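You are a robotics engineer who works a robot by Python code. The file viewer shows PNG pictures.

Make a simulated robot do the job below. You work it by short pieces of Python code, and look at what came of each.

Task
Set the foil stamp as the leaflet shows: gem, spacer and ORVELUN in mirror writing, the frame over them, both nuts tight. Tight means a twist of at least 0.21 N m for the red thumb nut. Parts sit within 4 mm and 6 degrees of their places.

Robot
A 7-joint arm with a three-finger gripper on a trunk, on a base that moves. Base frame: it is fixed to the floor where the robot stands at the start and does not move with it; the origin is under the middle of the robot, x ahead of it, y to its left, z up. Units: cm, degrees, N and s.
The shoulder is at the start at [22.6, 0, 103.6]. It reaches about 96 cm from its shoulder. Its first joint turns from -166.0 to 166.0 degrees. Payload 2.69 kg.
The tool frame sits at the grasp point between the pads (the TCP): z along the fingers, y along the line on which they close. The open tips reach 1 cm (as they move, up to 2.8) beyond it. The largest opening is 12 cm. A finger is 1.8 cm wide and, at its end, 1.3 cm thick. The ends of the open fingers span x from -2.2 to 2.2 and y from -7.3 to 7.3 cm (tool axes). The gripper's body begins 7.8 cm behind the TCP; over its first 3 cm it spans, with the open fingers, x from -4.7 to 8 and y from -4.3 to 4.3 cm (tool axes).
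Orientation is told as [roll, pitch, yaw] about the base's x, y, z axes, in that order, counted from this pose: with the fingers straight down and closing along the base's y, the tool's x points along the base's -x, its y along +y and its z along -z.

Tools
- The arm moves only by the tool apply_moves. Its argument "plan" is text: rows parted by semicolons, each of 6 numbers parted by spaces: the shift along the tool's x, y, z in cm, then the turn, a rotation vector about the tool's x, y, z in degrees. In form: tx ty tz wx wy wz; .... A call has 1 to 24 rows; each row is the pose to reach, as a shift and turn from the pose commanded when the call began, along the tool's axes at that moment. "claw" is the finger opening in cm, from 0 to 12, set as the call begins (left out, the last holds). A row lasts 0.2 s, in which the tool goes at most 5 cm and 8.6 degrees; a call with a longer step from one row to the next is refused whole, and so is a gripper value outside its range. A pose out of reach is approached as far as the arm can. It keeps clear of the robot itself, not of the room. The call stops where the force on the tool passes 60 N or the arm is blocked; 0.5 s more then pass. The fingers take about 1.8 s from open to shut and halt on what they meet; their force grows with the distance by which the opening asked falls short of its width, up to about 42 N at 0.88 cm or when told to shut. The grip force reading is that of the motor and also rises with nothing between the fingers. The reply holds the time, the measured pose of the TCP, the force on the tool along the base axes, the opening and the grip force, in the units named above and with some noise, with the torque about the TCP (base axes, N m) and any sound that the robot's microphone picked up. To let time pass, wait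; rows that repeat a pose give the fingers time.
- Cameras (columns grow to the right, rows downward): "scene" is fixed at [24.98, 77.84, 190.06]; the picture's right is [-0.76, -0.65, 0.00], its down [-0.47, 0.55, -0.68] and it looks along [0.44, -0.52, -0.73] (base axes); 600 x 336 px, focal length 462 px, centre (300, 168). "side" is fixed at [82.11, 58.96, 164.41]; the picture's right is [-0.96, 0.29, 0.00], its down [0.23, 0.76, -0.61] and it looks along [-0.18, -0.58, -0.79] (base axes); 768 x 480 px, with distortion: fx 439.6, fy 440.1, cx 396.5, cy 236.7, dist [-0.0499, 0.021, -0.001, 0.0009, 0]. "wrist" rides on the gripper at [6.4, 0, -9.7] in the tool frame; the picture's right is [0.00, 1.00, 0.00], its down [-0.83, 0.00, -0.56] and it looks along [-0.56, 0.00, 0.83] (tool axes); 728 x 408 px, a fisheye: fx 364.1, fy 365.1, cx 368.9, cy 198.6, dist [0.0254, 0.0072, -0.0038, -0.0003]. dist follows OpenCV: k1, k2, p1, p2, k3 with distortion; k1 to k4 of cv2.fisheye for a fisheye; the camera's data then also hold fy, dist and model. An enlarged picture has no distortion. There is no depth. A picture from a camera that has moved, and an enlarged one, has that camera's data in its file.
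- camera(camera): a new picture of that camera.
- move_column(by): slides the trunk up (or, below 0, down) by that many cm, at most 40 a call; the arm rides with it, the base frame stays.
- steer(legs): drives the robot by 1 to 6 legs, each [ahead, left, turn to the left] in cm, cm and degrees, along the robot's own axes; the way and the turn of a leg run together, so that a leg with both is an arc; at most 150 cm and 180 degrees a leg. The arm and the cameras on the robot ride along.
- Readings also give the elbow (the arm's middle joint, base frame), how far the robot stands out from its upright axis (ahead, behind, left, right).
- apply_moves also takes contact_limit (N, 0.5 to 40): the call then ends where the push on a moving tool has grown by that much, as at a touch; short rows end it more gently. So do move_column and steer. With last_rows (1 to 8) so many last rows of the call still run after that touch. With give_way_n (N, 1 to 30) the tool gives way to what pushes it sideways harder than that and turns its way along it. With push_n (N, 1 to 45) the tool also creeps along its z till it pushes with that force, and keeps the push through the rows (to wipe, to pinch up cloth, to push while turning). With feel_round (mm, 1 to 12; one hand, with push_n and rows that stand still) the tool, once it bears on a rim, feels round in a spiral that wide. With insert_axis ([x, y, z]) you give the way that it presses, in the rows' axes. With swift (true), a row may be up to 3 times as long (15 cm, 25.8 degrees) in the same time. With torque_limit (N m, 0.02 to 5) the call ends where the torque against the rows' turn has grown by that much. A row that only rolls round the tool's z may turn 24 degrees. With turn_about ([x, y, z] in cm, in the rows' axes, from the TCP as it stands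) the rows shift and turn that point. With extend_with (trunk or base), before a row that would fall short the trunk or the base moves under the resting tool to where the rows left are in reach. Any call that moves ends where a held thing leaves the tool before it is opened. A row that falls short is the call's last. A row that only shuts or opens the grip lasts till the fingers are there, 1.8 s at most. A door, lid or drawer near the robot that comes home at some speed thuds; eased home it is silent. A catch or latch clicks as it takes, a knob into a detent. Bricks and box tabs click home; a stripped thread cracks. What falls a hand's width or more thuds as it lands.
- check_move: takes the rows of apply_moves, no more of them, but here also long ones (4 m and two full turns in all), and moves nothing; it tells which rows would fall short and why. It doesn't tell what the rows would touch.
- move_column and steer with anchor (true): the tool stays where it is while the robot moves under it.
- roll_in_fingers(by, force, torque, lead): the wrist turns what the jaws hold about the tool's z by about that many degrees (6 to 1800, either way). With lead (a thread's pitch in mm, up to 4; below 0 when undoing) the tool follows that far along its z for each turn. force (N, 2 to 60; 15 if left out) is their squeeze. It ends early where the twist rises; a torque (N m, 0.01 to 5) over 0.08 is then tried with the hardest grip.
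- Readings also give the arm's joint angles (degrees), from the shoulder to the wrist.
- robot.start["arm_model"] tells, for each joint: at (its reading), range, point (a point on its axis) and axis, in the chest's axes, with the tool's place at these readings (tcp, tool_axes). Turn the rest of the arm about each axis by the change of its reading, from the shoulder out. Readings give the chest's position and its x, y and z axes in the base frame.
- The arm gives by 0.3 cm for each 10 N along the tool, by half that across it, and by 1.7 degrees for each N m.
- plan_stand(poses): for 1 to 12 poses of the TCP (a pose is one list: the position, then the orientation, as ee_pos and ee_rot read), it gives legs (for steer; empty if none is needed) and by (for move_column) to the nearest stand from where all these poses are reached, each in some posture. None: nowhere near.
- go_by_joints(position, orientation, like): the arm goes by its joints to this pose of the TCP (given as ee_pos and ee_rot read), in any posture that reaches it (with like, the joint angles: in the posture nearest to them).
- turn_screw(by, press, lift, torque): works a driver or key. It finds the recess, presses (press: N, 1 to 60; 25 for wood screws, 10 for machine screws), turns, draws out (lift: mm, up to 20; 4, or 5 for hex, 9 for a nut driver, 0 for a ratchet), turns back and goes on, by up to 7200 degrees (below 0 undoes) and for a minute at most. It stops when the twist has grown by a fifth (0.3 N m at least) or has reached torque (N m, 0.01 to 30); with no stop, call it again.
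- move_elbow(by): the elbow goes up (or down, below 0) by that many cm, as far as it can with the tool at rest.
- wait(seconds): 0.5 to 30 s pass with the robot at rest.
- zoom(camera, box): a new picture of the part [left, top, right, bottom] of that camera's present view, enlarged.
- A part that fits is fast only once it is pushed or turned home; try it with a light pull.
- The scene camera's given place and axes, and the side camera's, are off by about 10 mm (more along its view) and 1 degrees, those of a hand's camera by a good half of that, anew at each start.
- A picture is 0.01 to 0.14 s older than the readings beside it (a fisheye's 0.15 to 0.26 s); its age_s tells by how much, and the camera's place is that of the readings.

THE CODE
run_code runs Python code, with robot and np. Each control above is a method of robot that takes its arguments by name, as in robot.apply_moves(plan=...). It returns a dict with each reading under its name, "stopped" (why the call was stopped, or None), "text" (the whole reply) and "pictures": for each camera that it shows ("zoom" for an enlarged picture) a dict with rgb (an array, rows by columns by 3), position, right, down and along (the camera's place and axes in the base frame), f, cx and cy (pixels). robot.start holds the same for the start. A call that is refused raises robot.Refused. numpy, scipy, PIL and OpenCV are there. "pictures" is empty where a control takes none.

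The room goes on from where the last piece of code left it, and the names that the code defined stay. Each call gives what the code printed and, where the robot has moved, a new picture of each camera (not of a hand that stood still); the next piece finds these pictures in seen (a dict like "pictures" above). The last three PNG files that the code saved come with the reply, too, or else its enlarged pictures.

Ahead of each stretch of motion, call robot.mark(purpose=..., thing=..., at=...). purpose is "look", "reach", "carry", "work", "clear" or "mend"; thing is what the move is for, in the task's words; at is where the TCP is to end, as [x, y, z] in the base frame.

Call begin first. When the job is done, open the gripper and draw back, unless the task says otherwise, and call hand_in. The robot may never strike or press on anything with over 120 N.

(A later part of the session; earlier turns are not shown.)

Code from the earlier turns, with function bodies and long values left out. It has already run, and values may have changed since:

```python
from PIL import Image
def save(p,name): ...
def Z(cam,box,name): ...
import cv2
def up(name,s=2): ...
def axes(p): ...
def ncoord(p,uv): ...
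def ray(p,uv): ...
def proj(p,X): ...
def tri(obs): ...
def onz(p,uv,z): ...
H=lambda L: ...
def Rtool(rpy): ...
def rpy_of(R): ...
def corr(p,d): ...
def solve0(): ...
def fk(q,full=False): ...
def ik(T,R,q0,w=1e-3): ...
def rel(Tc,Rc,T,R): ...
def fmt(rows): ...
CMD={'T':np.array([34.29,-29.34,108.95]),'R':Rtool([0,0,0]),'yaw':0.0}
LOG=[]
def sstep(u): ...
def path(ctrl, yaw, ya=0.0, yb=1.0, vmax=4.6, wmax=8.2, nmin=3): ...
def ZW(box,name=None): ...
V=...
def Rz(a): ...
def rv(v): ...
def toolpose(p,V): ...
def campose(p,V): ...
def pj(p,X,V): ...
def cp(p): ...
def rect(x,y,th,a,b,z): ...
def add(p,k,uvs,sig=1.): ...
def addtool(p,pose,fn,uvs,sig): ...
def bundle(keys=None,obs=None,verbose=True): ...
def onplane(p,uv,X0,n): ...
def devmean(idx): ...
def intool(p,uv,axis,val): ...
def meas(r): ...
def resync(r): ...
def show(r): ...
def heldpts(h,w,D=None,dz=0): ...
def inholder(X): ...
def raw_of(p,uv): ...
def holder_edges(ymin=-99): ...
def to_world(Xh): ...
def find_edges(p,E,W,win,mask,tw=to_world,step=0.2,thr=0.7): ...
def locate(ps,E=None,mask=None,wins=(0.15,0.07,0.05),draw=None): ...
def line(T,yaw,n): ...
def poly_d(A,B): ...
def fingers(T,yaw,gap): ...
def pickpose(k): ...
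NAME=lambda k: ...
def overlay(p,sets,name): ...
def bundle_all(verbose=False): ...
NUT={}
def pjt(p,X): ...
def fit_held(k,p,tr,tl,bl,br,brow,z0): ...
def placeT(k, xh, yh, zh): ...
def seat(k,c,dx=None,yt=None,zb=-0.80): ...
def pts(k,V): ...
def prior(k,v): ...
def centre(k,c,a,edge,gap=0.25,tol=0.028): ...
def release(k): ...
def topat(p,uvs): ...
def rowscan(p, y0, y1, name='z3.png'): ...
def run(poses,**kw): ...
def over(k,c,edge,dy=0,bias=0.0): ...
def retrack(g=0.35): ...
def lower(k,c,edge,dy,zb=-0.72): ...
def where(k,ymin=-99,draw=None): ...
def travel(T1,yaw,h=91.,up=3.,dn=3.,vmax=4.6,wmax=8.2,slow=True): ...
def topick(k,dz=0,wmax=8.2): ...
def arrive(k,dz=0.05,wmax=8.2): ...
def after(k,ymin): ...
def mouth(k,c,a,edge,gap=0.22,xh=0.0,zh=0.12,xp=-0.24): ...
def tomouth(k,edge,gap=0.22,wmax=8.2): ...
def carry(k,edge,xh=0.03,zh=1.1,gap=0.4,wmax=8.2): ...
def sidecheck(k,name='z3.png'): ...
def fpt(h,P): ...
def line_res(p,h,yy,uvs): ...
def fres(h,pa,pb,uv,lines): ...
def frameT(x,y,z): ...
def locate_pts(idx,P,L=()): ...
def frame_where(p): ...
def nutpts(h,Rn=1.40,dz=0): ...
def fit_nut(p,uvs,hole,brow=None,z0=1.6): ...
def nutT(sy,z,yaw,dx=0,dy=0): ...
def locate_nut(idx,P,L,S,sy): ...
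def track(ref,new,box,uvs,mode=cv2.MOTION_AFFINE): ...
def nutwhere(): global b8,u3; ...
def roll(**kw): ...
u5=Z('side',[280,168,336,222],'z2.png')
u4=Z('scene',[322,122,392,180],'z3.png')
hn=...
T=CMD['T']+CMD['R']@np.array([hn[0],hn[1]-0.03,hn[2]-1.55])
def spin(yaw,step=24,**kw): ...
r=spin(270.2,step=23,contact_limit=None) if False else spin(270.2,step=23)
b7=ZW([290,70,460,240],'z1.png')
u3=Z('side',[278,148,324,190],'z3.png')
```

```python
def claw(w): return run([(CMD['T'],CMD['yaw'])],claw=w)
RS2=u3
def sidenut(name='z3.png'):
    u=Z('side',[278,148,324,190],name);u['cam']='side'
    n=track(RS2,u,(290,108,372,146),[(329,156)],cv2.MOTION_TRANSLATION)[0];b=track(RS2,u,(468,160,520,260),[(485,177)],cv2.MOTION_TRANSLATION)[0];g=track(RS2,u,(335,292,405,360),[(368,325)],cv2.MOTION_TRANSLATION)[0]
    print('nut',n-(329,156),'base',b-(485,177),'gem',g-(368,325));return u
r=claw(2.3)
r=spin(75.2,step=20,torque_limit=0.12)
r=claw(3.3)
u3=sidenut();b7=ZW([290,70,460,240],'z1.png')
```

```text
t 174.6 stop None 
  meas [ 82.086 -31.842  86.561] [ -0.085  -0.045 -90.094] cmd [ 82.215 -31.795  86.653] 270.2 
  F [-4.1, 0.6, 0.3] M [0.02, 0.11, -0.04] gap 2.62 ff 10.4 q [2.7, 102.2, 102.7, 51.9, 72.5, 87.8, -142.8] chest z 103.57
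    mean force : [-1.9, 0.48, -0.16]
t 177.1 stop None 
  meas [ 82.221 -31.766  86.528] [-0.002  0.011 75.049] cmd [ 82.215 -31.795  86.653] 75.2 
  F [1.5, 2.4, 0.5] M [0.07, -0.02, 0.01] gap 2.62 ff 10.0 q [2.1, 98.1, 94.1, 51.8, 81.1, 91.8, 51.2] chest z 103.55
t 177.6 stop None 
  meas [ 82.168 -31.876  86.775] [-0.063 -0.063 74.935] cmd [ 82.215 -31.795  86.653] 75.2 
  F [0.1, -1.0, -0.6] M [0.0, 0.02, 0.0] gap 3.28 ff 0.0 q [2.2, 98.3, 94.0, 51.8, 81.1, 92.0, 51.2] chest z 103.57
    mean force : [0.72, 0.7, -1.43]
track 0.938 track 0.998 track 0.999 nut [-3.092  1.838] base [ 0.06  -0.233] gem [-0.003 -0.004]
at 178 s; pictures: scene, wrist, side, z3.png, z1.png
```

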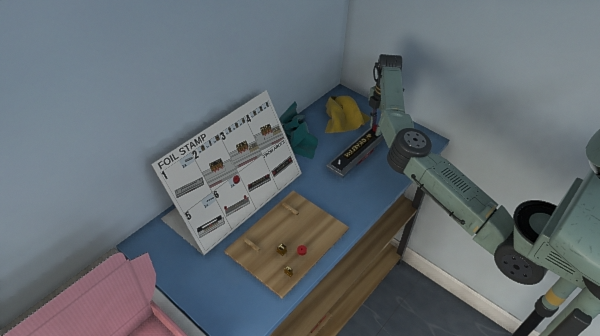

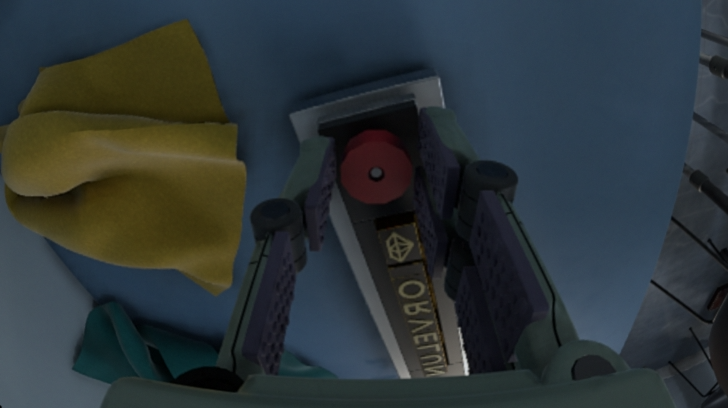

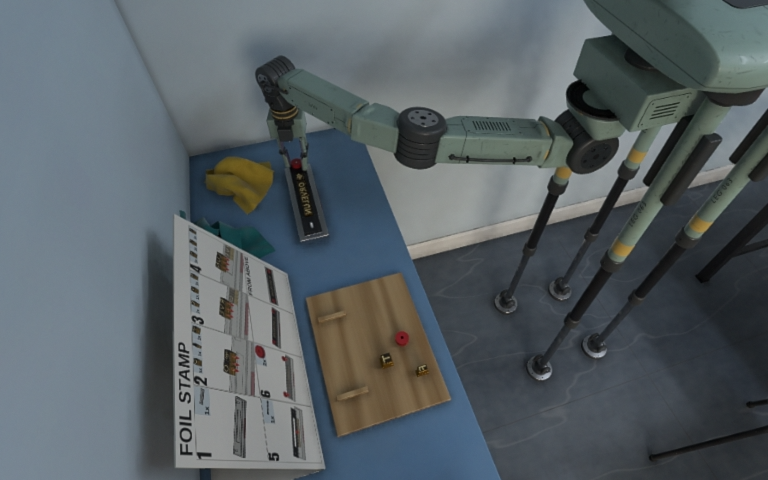

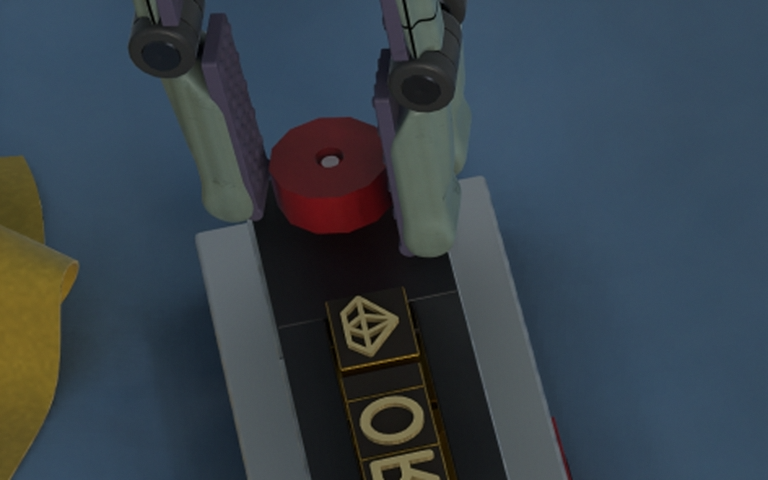

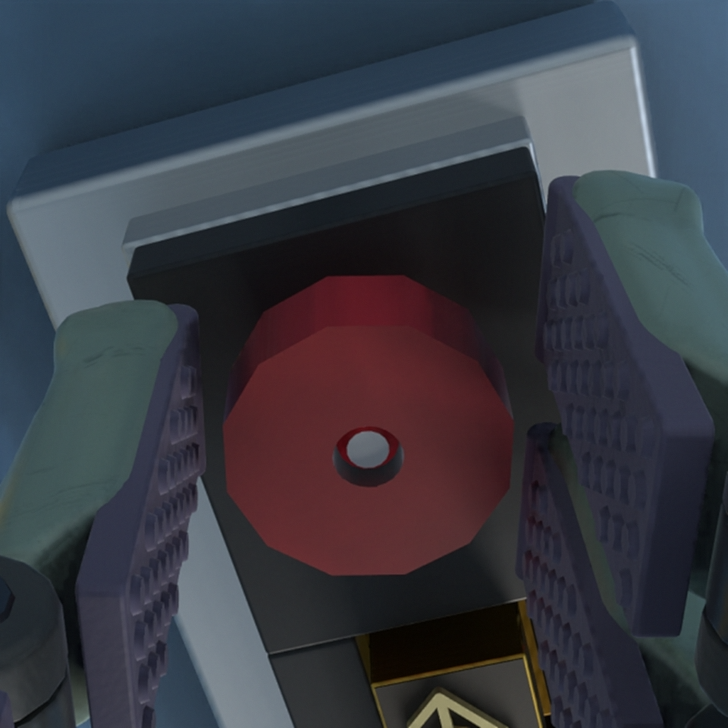

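```python
def spin(yaw,step=24,dz=0,**kw):
    d=CMD['yaw']-yaw;n=int(np.ceil(abs(d)/step-1e-6))
    if dz and step>8.6: kw['swift']=True
    r=robot.apply_moves(plan=fmt([[0,0,dz*(i+1)/n,0,0,d*(i+1)/n] for i in range(n)]),**kw)
    CMD['T']=CMD['T']-[0,0,dz]
    if r['stopped']:
        y=rpy_of(meas(r)[1])[2];mid=(CMD['yaw']+yaw)/2;yaw=(y-mid+180)%360-180+mid
        if "row's line" not in r['stopped']: CMD['T']=meas(r)[0]
    CMD['yaw']=yaw;CMD['R']=Rtool([0,0,yaw])
    LOG.append((CMD['T'].copy(),CMD['yaw'],{k:v for k,v in r.items() if k!='pictures'}));show(r);return r
def strokes(n,y0,y1,step=17.5):
    for i in range(n):
        r=spin(y0,step=23.5,dz=0.055);assert not r['stopped']
        claw(2.3)
        r=spin(y1,step=step,torque_limit=0.1)
        if r['stopped'] or abs(r['moment'][2])>0.1: return r
        claw(3.3)
    return r
r=strokes(3,285.2,75.2,step=21)
u3=sidenut();b7=ZW([290,70,460,240],'z1.png')
```

```text
t 180.0 stop None 
  meas [ 82.217 -31.911  86.657] [  0.098  -0.078 -74.941] cmd [ 82.215 -31.795  86.598] 285.2 
  F [-0.5, 0.0, 0.3] M [0.01, -0.01, 0.0] gap 3.24 ff 0.0 q [3.0, 102.4, 103.0, 51.5, 72.3, 87.7, -157.8] chest z 103.56
t 180.5 stop None 
  meas [ 82.165 -31.935  86.634] [  0.083  -0.052 -75.036] cmd [ 82.215 -31.795  86.598] 285.2 
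  F [-2.1, -0.1, -0.9] M [0.03, 0.08, 0.01] gap 2.68 ff 14.1 q [3.0, 102.4, 103.0, 51.6, 72.3, 87.7, -157.8] chest z 103.56
    mean force : [-0.57, 0.21, 0.05]
t 183.0 stop None 
  meas [ 82.163 -31.762  86.477] [ 0.029 -0.145 75.032] cmd [ 82.215 -31.795  86.598] 75.2 
  F [-2.6, 1.8, -0.6] M [0.06, 0.14, 0.01] gap 2.63 ff 11.7 q [2.1, 98.0, 93.9, 51.9, 81.4, 92.0, 51.1] chest z 103.56
t 183.5 stop None 
  meas [ 82.187 -31.861  86.566] [ 0.06  -0.147 74.926] cmd [ 82.215 -31.795  86.598] 75.2 
  F [0.0, -0.1, 0.4] M [0.01, -0.01, 0.0] gap 3.34 ff 0.1 q [2.4, 98.0, 93.9, 51.4, 81.4, 92.1, 51.4] chest z 103.57
    mean force : [-1.1, 0.96, -0.7]
t 185.8 stop None 
  meas [ 82.109 -31.891  86.493] [  0.114  -0.013 -74.897] cmd [ 82.215 -31.795  86.543] 285.2 
  F [0.3, 0.1, 1.1] M [-0.02, -0.01, 0.01] gap 3.34 ff 0.1 q [2.8, 102.2, 102.7, 52.0, 72.7, 87.7, -158.2] chest z 103.56
t 186.5 stop None 
  meas [ 82.099 -31.863  86.538] [  0.273   0.046 -74.892] cmd [ 82.215 -31.795  86.543] 285.2 
  F [1.2, 0.5, 0.0] M [0.02, 0.04, -0.03] gap 2.64 ff 11.5 q [2.7, 102.3, 102.7, 52.2, 72.8, 87.7, -158.3] chest z 103.56
    mean force : [0.26, 0.18, -0.03]
t 189.0 stop None 
  meas [ 82.244 -31.771  86.403] [ 0.036 -0.039 75.009] cmd [ 82.215 -31.795  86.543] 75.2 
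  F [2.3, 1.1, 0.2] M [0.04, 0.0, 0.03] gap 2.64 ff 10.7 q [2.1, 97.8, 93.7, 51.7, 81.6, 92.0, 51.3] chest z 103.56
t 189.5 stop None 
  meas [ 82.115 -31.893  86.475] [-0.043 -0.086 74.712] cmd [ 82.215 -31.795  86.543] 75.2 
  F [0.4, -1.2, -0.1] M [-0.01, 0.01, 0.01] gap 3.24 ff 0.0 q [2.2, 97.9, 93.7, 51.9, 81.6, 92.0, 51.3] chest z 103.56
    mean force : [1.54, 0.55, -0.18]
t 191.8 stop None 
  meas [ 82.246 -31.874  86.487] [  0.139   0.029 -74.573] cmd [ 82.215 -31.795  86.488] 285.2 
  F [1.2, 0.1, 0.3] M [-0.01, 0.05, 0.0] gap 3.24 ff 0.0 q [2.9, 102.0, 102.5, 51.5, 73.0, 87.9, -158.2] chest z 103.56
t 192.6 stop None 
  meas [ 82.129 -31.933  86.575] [ -0.182  -0.047 -75.207] cmd [ 82.215 -31.795  86.488] 285.2 
  F [-2.6, -1.1, 0.7] M [-0.02, 0.0, 0.02] gap 2.71 ff 11.7 q [2.9, 102.0, 102.3, 51.5, 72.8, 88.1, -157.6] chest z 103.57
    mean force : [-1.84, -0.39, 0.13]
t 195.0 stop None 
  meas [ 82.243 -31.746  86.412] [ 0.049 -0.297 75.014] cmd [ 82.215 -31.795  86.488] 75.2 
  F [0.0, 1.2, -0.6] M [0.01, 0.0, 0.02] gap 2.65 ff 9.6 q [2.3, 97.8, 93.7, 51.5, 81.8, 92.2, 51.3] chest z 103.56
t 195.6 stop None 
  meas [ 82.182 -31.829  86.412] [ 0.112 -0.219 74.81 ] cmd [ 82.215 -31.795  86.488] 75.2 
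  F [1.1, -0.4, 0.1] M [0.03, -0.01, 0.03] gap 3.28 ff 0.0 q [2.4, 97.8, 93.7, 51.5, 81.7, 92.2, 51.4] chest z 103.56
    mean force : [-0.12, 0.11, -0.48]
track 0.919 track 0.997 track 0.999 nut [-4.216  7.356] base [ 0.058 -0.27 ] gem [-0.05  -0.002]
at 196 s; pictures: scene, wrist, side, z3.png, z1.png
```

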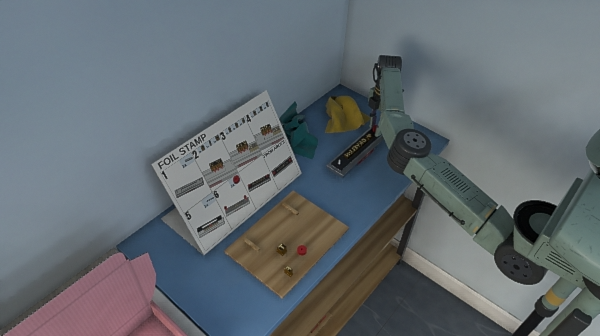

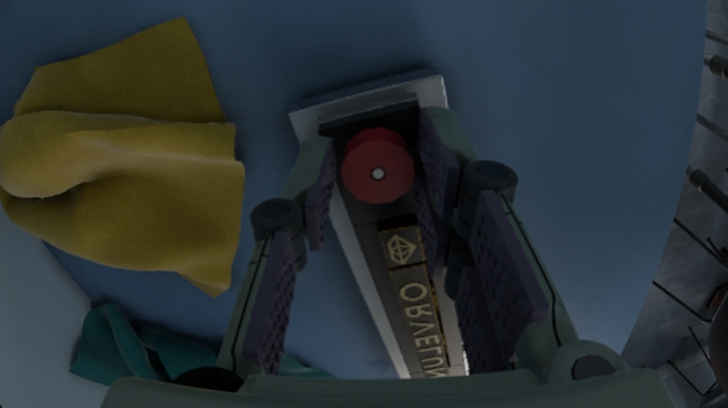

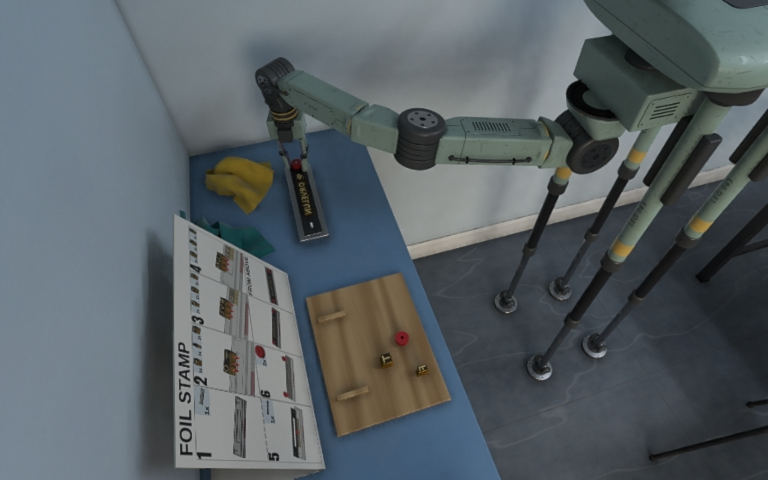

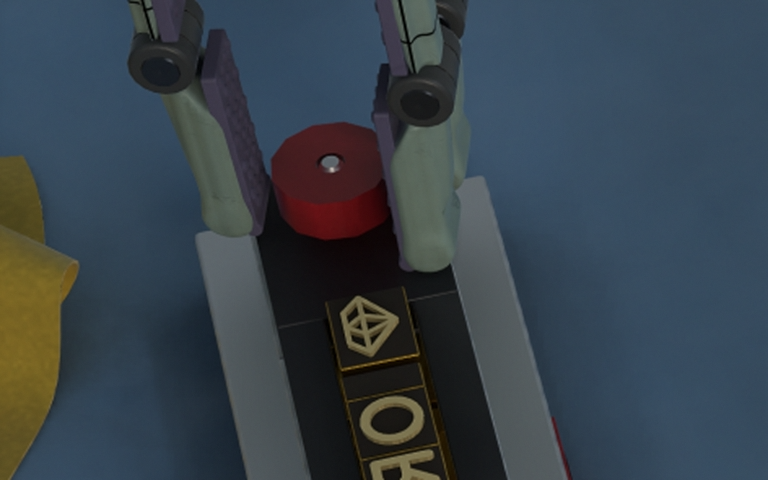

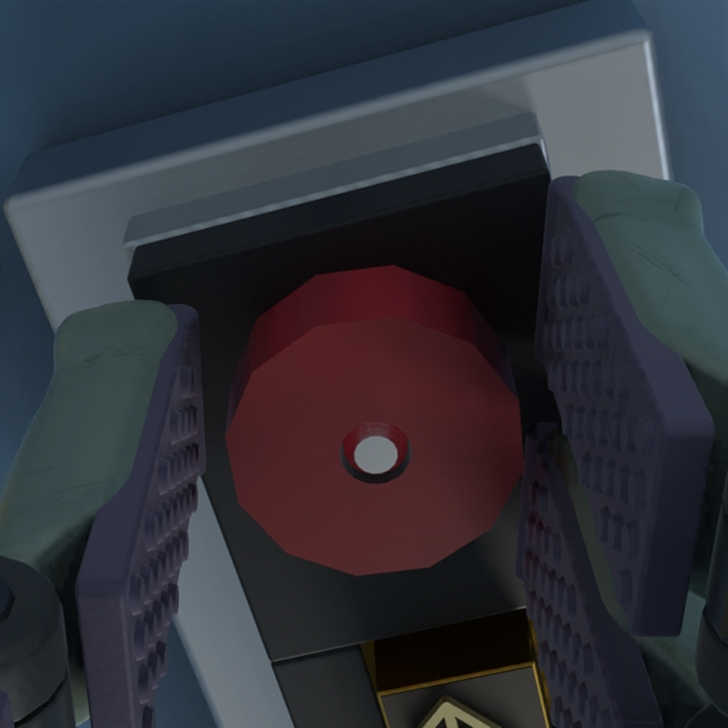

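```python
r=strokes(3,287,77,step=14)
u3=sidenut();b7=ZW([290,70,460,240],'z1.png')
```

```text
t 198.0 stop None 
  meas [ 82.19  -31.831  86.309] [  0.209  -0.063 -73.171] cmd [ 82.215 -31.795  86.433] 287 
  F [0.0, -0.2, 0.0] M [-0.05, 0.02, 0.01] gap 3.28 ff 0.0 q [2.6, 101.9, 102.4, 52.2, 73.2, 87.6, -160.0] chest z 103.56
t 198.6 stop None 
  meas [ 82.188 -31.85   86.338] [  0.176  -0.155 -73.291] cmd [ 82.215 -31.795  86.433] 287 
  F [-0.6, -0.4, -0.7] M [0.02, 0.01, 0.04] gap 2.58 ff 11.5 q [2.6, 101.9, 102.3, 52.2, 73.2, 87.6, -159.9] chest z 103.56
    mean force : [-0.9, -0.45, -0.07]
t 202.3 stop None 
  meas [ 82.118 -31.819  86.363] [ 0.067 -0.024 76.601] cmd [ 82.215 -31.795  86.433] 77 
  F [-1.3, 2.4, 0.5] M [0.11, 0.04, -0.03] gap 2.58 ff 11.6 q [2.1, 97.7, 93.6, 51.9, 81.7, 92.0, 49.5] chest z 103.56
t 202.9 stop None 
  meas [ 82.138 -31.923  86.408] [ 0.181  0.023 76.594] cmd [ 82.215 -31.795  86.433] 77 
  F [-0.2, -0.9, -0.6] M [-0.02, 0.03, 0.0] gap 3.29 ff 0.0 q [2.3, 97.7, 93.6, 51.6, 81.6, 92.1, 49.6] chest z 103.57
    mean force : [-0.07, 0.87, -0.84]
t 205.2 stop None 
  meas [ 82.179 -31.845  86.307] [ -0.     -0.036 -73.229] cmd [ 82.215 -31.795  86.378] 287 
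  F [-0.9, -0.3, 0.5] M [-0.02, 0.03, -0.01] gap 3.29 ff 0.1 q [2.7, 101.8, 102.2, 51.8, 73.2, 87.9, -159.7] chest z 103.56
t 206.0 stop None 
  meas [ 82.116 -31.903  86.269] [ -0.188  -0.037 -73.225] cmd [ 82.215 -31.795  86.378] 287 
  F [-2.2, -0.3, -0.8] M [0.0, 0.07, -0.05] gap 2.61 ff 8.9 q [2.8, 101.7, 102.2, 51.8, 73.1, 87.9, -159.8] chest z 103.56
    mean force : [-1.08, 0.21, 0.07]
t 207.5 stop stopped in row 6: the torque grew by the amount asked; the commanded pose is now the measured one 
  meas [ 82.064 -31.848  86.3  ] [  -0.226   -0.139 -125.414] cmd [ 82.064 -31.848  86.3  ] 234.59 
  F [-0.9, 0.3, 0.4] M [-0.07, 0.02, 0.09] gap 2.61 ff 11.1 q [2.5, 100.5, 99.5, 51.9, 75.7, 89.3, -108.0] chest z 103.56
track 0.766 track 0.999 track 0.999 nut [80.713 -3.571] base [-0.09   0.047] gem [-0.104 -0.003]
at 208 s; pictures: scene, wrist, side, z3.png, z1.png
```

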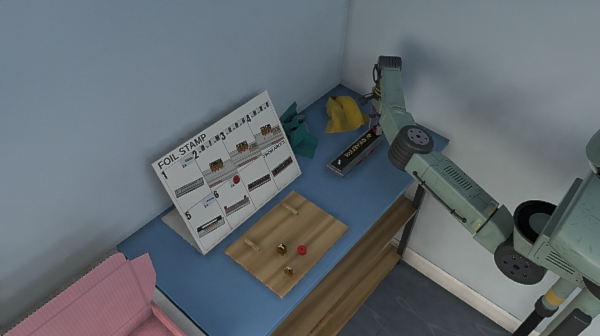

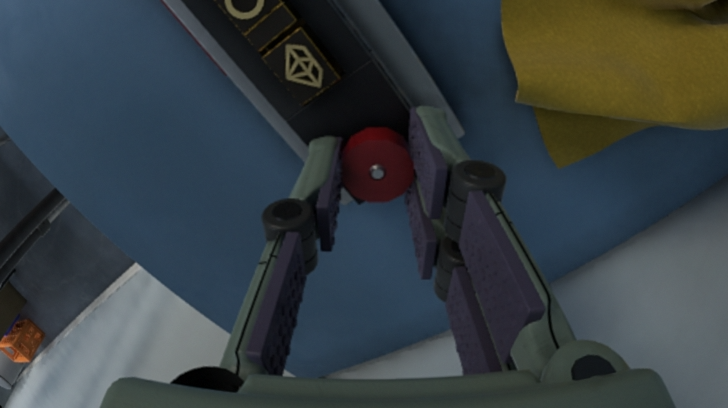

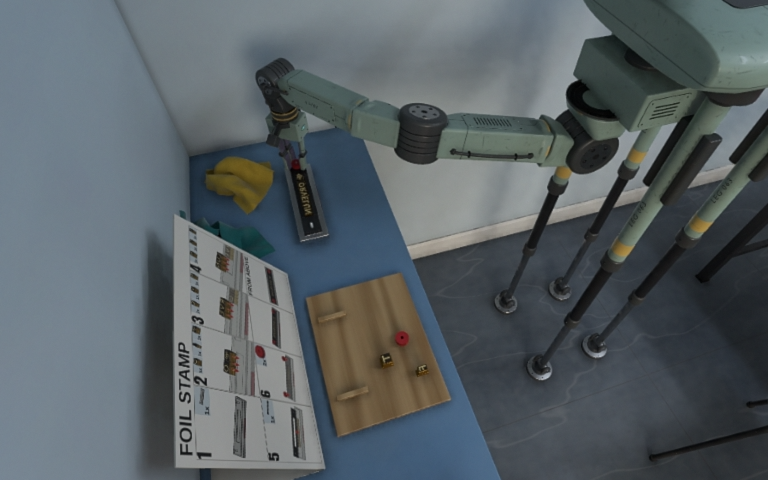

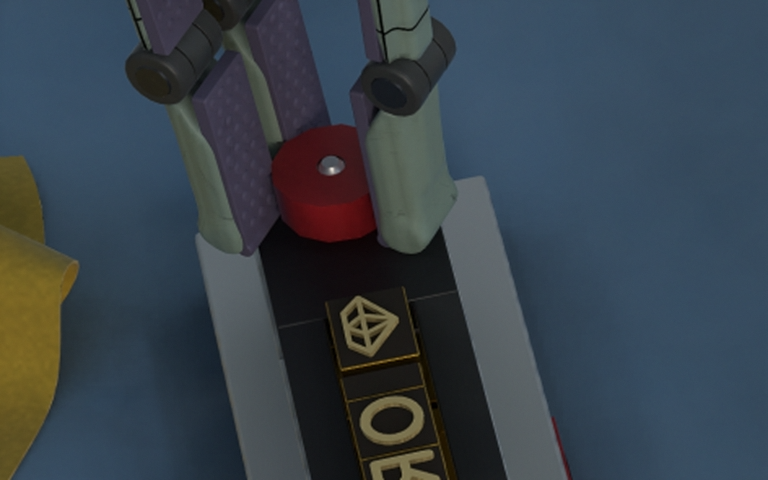

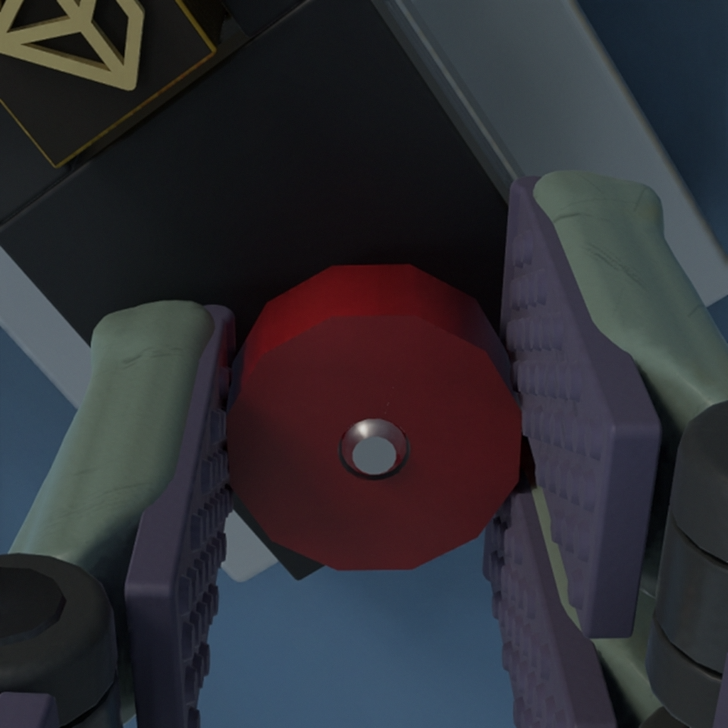

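```python
r=claw(1.6)
r=spin(CMD['yaw']-66,step=2.75,torque_limit=0.21)
print(r['text'].split('chest axes')[1])
u3=sidenut();b7=ZW([290,70,460,240],'z1.png')
```

```text
t 208.1 stop None 
  meas [ 82.098 -31.826  86.31 ] [  -0.202   -0.145 -125.317] cmd [ 82.064 -31.848  86.3  ] 234.59 
  F [0.2, -0.3, 0.1] M [0.06, 0.02, -0.05] gap 2.61 ff 39.7 q [2.5, 100.5, 99.5, 51.8, 75.7, 89.3, -108.0] chest z 103.56
    mean force : [-0.13, -0.11, 0.27]
t 209.6 stop stopped in row 4: the torque grew by the amount asked; the commanded pose is now the measured one 
  meas [ 82.082 -31.845  86.287] [  -0.152   -0.182 -133.089] cmd [ 82.082 -31.845  86.287] 226.91 
  F [1.0, -0.1, -0.1] M [0.06, 0.05, -0.15] gap 2.61 ff 38.8 q [2.4, 100.3, 99.1, 52.0, 76.1, 89.4, -100.4] chest z 103.56
: [[1.0, -0.0001, 0.0], [0.0001, 1.0, 0.0], [0.0, 0.0, 1.0]]
stopped in row 4: the torque grew by the amount asked; the commanded pose is now the measured one
track 0.824 track 0.999 track 0.999 nut [ -3.726 136.765] base [-0.096  0.063] gem [-0.083  0.002]
at 210 s; pictures: scene, wrist, side, z3.png, z1.png
```

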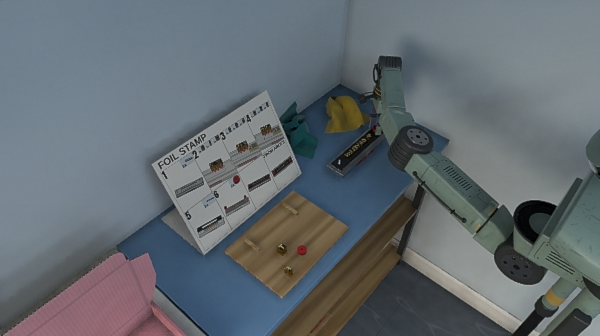

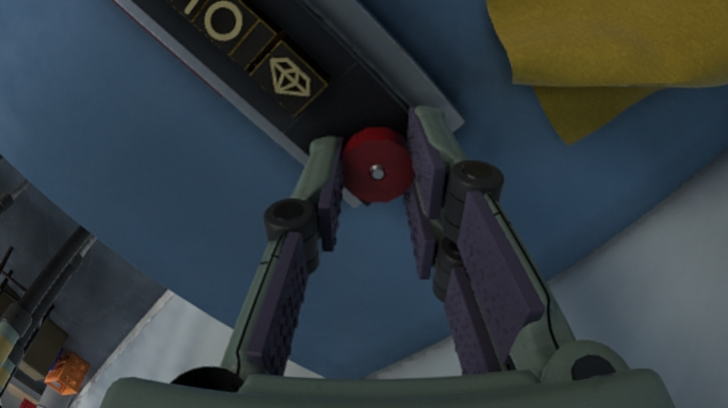

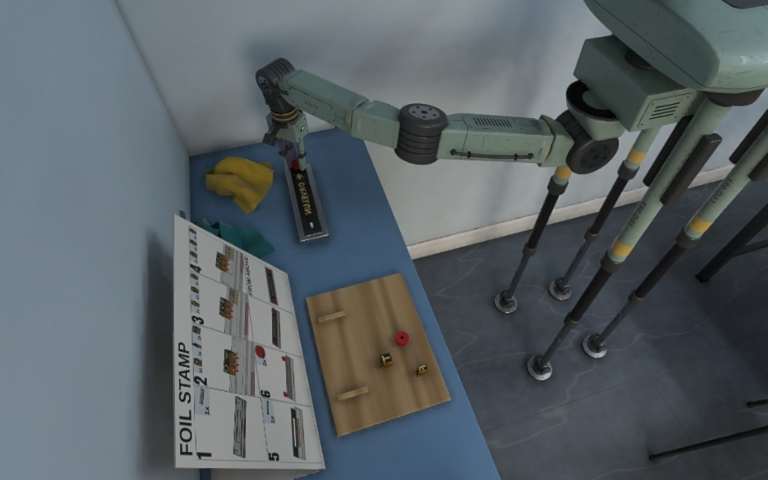

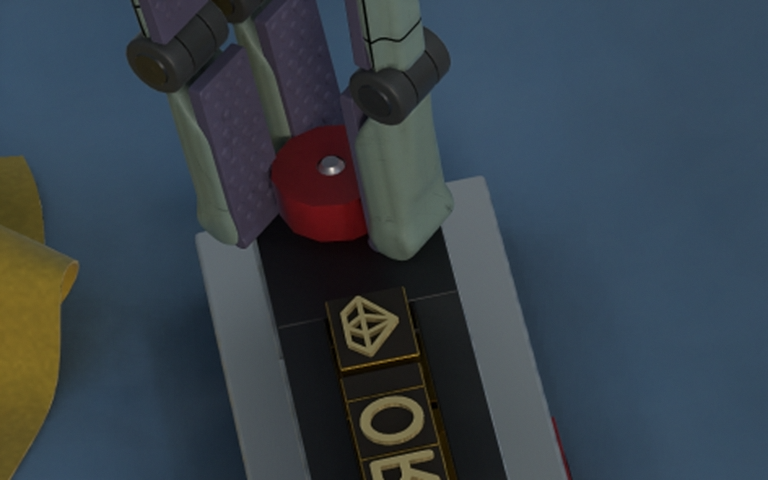

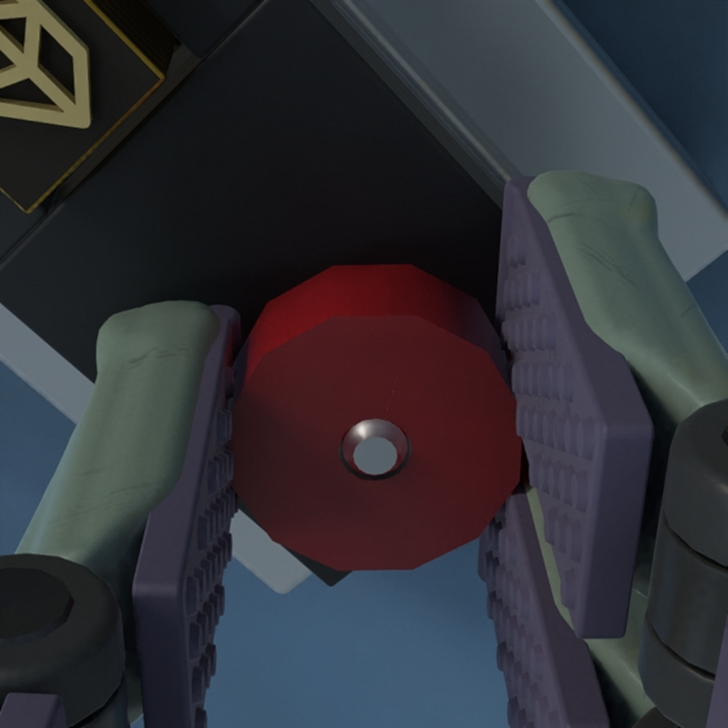

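```python
r=spin(CMD['yaw']-5,step=1.25,torque_limit=0.55)
```

```text
t 211.0 stop None 
  meas [ 82.1   -31.779  86.26 ] [  -0.293   -0.114 -137.113] cmd [ 82.082 -31.845  86.287] 221.91 
  F [-0.9, 0.2, 1.2] M [-0.02, 0.12, 0.28] gap 2.61 ff 39.1 q [2.4, 100.2, 99.0, 51.9, 76.3, 89.6, -96.3] chest z 103.56
at 211 s; pictures: scene, wrist, side
```

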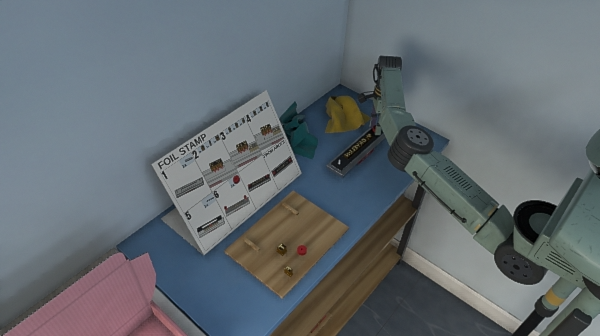

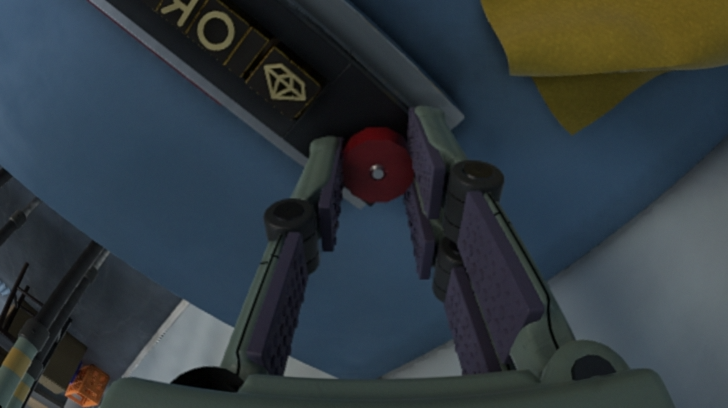

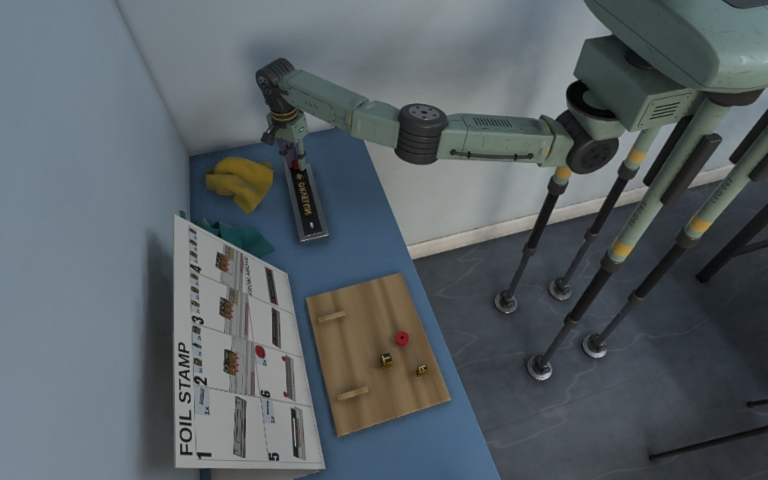

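```python
ua=Z('side',[292,205,340,245],'z2.png')
r=spin(CMD['yaw']-2.4,step=1.2,torque_limit=0.15)
ub=Z('side',[292,205,340,245],'z2.png');ub['cam']='side'
print(track(ua,ub,(190,330,560,470),[(0,0)],cv2.MOTION_TRANSLATION),pj(ub,pts('hbase',V),V),pj(ub,pts('stud',V),V))
b7=ZW([290,70,460,240],'z1.png')
```

```text
t 211.6 stop None 
  meas [ 82.117 -31.772  86.274] [  -0.149    0.001 -139.727] cmd [ 82.082 -31.845  86.287] 219.51 
  F [1.9, -2.9, -0.3] M [0.08, -0.08, 0.24] gap 2.61 ff 38.9 q [2.3, 100.2, 98.9, 52.1, 76.5, 89.5, -93.8] chest z 103.56
track 1.000 [[0.021 0.014]] [[ 196.138  435.006]
 [   1.302 -439.716]
 [ 303.744 -501.271]
 [ 539.639  353.995]] [[ 324.562  210.358]
 [ 143.76  -514.291]]
at 212 s; pictures: scene, wrist, side, z2.png, z1.png
```

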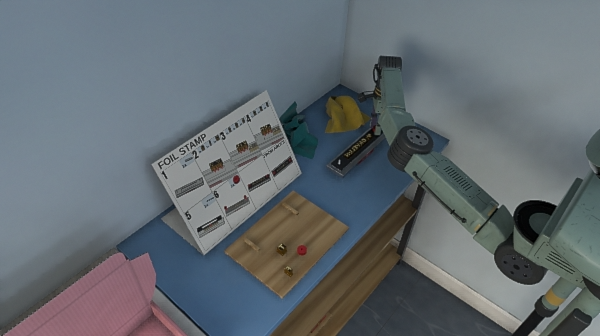

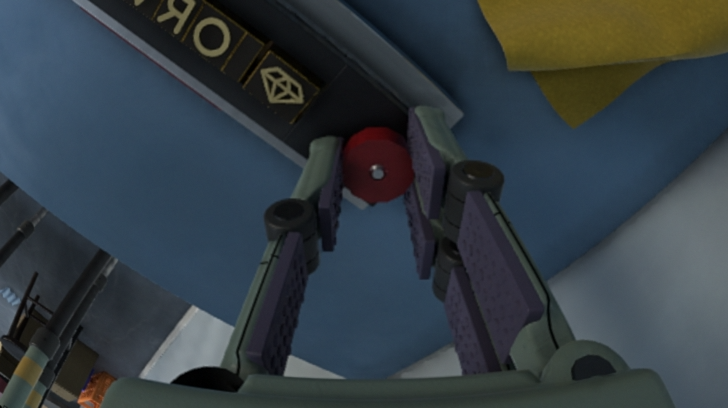

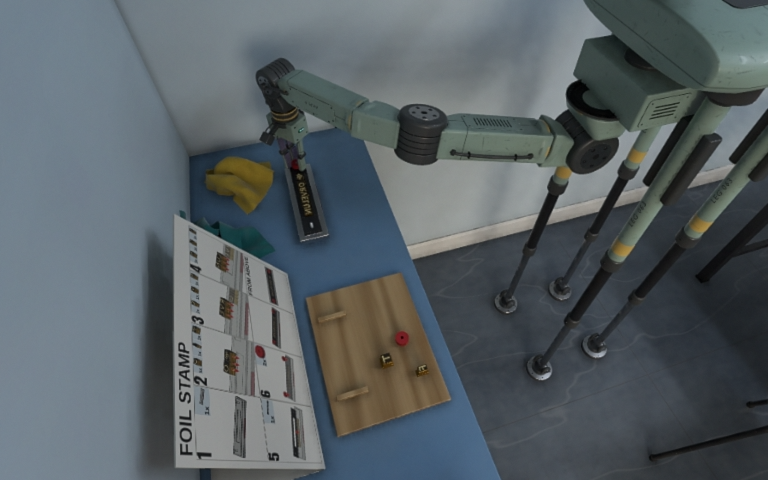

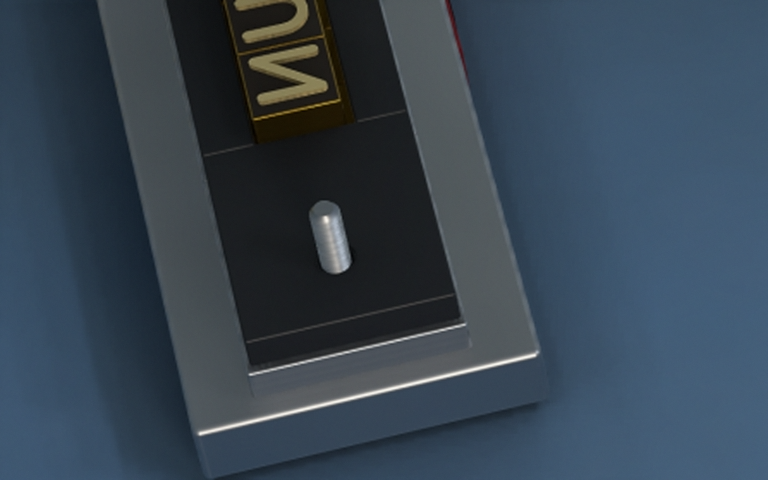

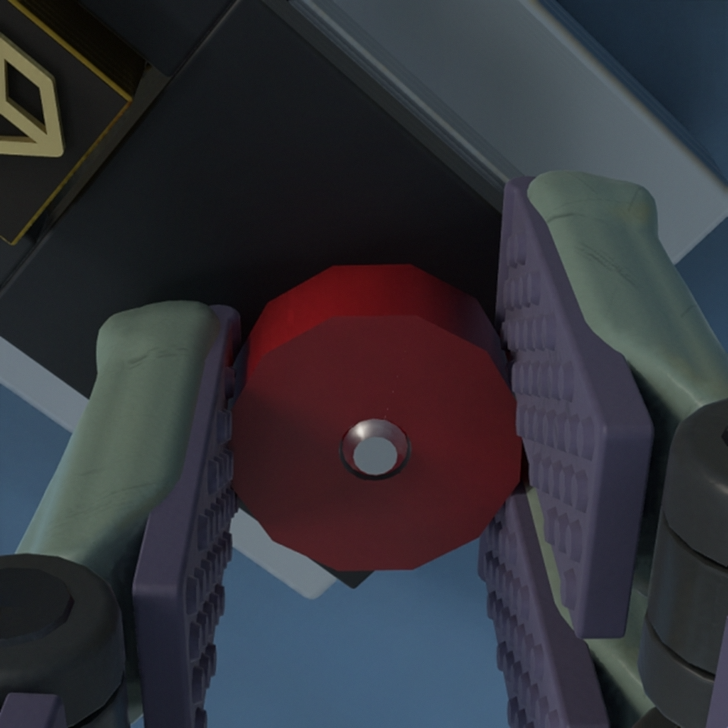

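```python
r=spin(CMD['yaw']-9,step=1.8,torque_limit=0.18)
```

```text
t 212.8 stop None 
  meas [ 82.088 -31.78   86.249] [  -0.111   -0.022 -148.396] cmd [ 82.082 -31.845  86.287] 210.51 
  F [-1.1, -1.0, -0.1] M [0.01, -0.02, 0.41] gap 2.61 ff 38.7 q [2.2, 100.0, 98.5, 52.3, 76.9, 89.6, -85.3] chest z 103.56
at 213 s; pictures: scene, wrist, side
```

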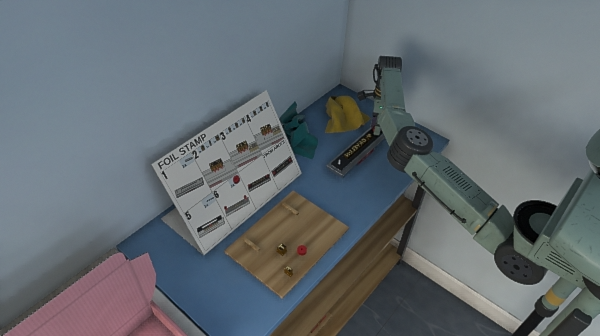

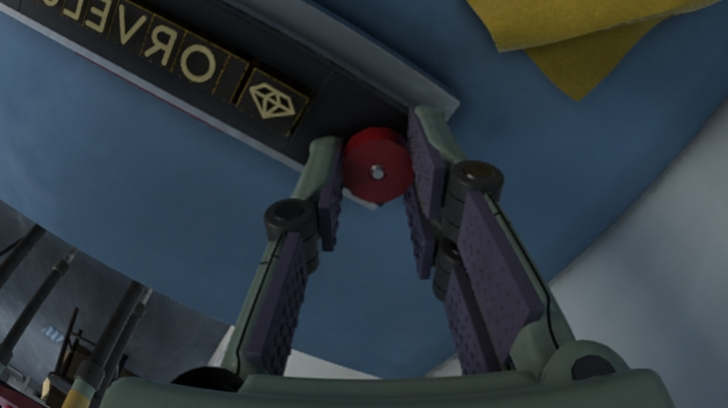

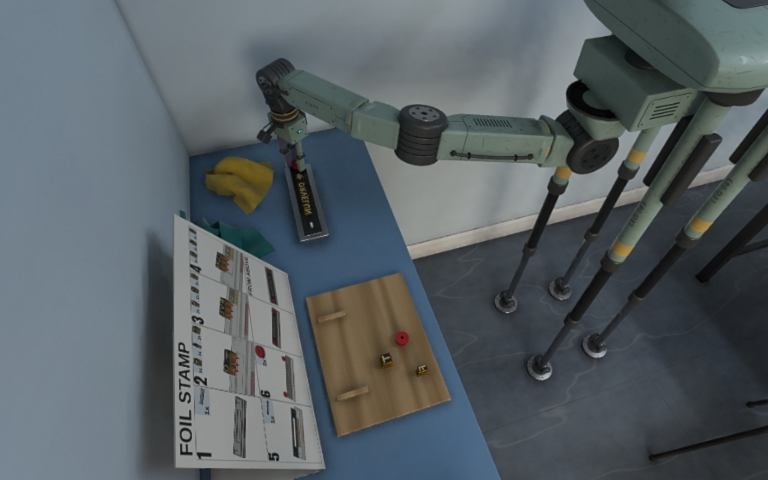

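```python
robot.mark(purpose='clear',thing='red thumb nut',at=list(CMD['T']))
r=claw(3.7)
u3=sidenut()
Tg=np.r_[V['nut2'],V['znut'][0]+1.68];yaw=NUT['nut2']+15+90
robot.mark(purpose='reach',thing='red thumb nut',at=list(Tg))
pp=travel(Tg,yaw,h=91.3,up=2.6,dn=3.0)
print(len(pp),robot.check_move(plan=fmt([rel(CMD['T'],CMD['R'],T,Rtool([0,0,y])) for T,y in pp]))['text'])
r=run(pp)
b1=ZW([290,70,460,240],'z1.png');print(pjt(b1,[0,0.05,1.58]))
```

```text
t 213.6 stop None 
  meas [ 82.103 -31.802  86.282] [  -0.038    0.022 -149.514] cmd [ 82.082 -31.845  86.287] 210.51 
  F [0.5, -0.5, 0.8] M [0.04, -0.03, 0.0] gap 3.69 ff 0.1 q [2.2, 100.0, 98.4, 52.3, 77.0, 89.6, -84.2] chest z 103.56
    mean force : [0.0, -0.2, 0.07]
track 0.845 track 0.999 track 0.999 nut [-10.811  13.498] base [-0.086  0.062] gem [-0.064  0.022]
19 every row is in reach
t 217.9 stop None 
  meas [69.566 22.465 83.639] [ 0.317 -0.189 98.461] cmd [69.934 22.481 83.748] 98.12 
  F [-0.2, 1.1, 1.3] M [-0.01, -0.04, -0.01] gap 3.69 ff 0.0 q [-74.8, 92.9, 87.2, 98.6, 86.7, 92.7, 57.6] chest z 103.58
[[375.344 456.245]]
at 218 s; pictures: scene, wrist, side, z3.png, z1.png
```

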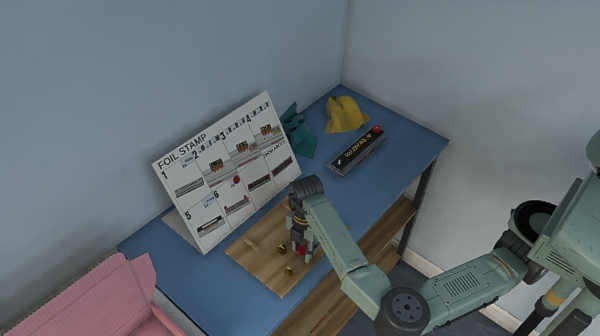

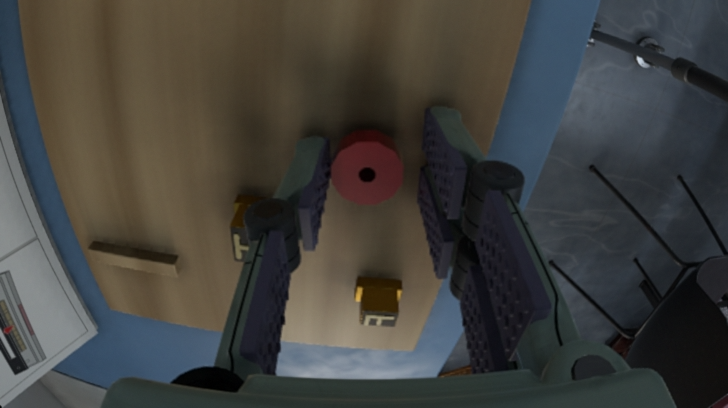

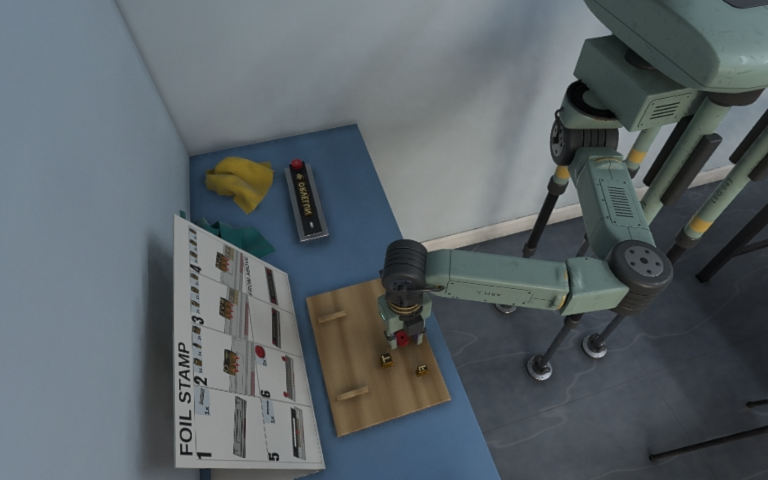

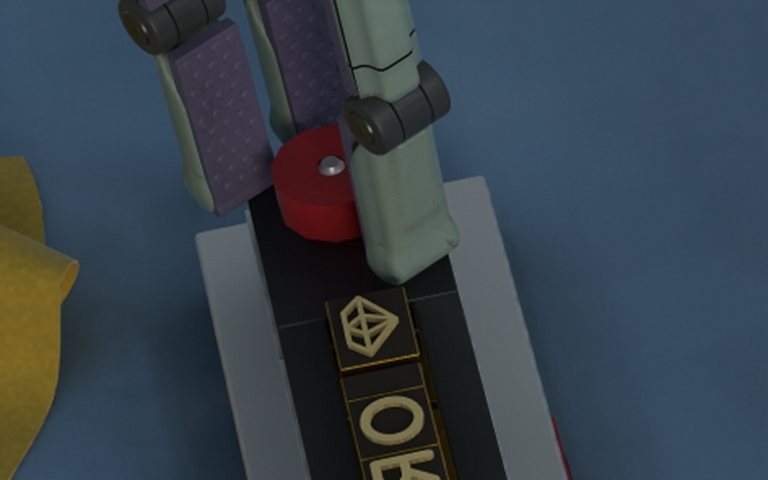

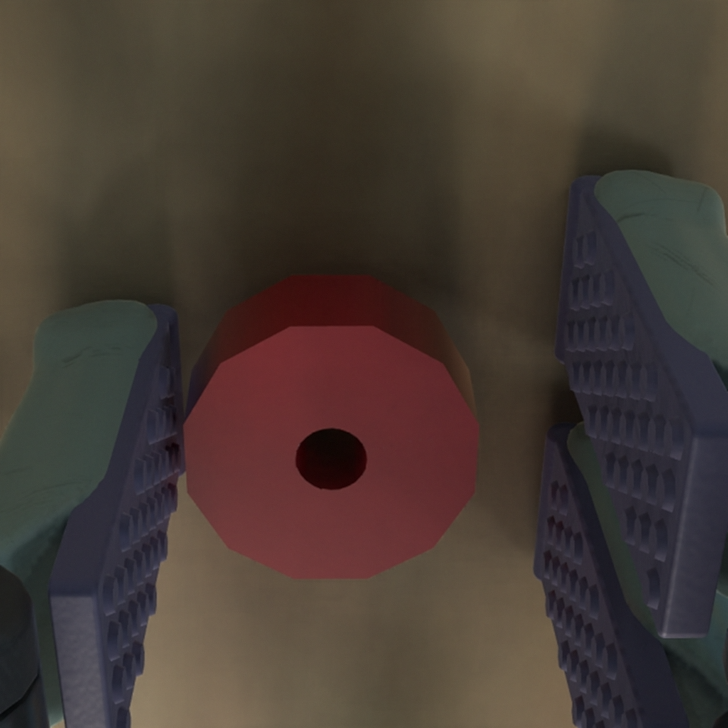

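```python
CMD['T']=CMD['T']+[-0.33,-0.04,-0.05];CMD['yaw']+=0.35;CMD['R']=rv([0.05,0.12,0])@Rtool([0,0,CMD['yaw']])
T=CMD['T']+CMD['R']@np.array([0.0,-0.40,0])
r=run(line(T,CMD['yaw']-0.2,2))
r=claw(1.6)
b5=ZW([290,70,460,240],'z1.png')
```

```text
t 218.5 stop None 
  meas [70.132 22.401 83.786] [ 0.3   -0.122 98.454] cmd [69.999 22.5   83.698] 98.27 
  F [0.5, 0.6, 0.1] M [-0.01, 0.04, -0.03] gap 3.69 ff 0.0 q [-74.0, 93.0, 87.2, 97.5, 86.6, 92.7, 57.9] chest z 103.58
t 219.5 stop None 
  meas [70.132 22.401 83.786] [ 0.301 -0.119 97.954] cmd [69.999 22.5   83.698] 98.27 
  F [1.0, 0.3, 0.2] M [-0.01, 0.03, 0.0] gap 2.59 ff 38.1 q [-74.0, 93.0, 87.2, 97.5, 86.6, 92.7, 58.4] chest z 103.58
    mean force : [-0.07, -0.02, -0.29]
at 220 s; pictures: scene, wrist, side, z1.png
```

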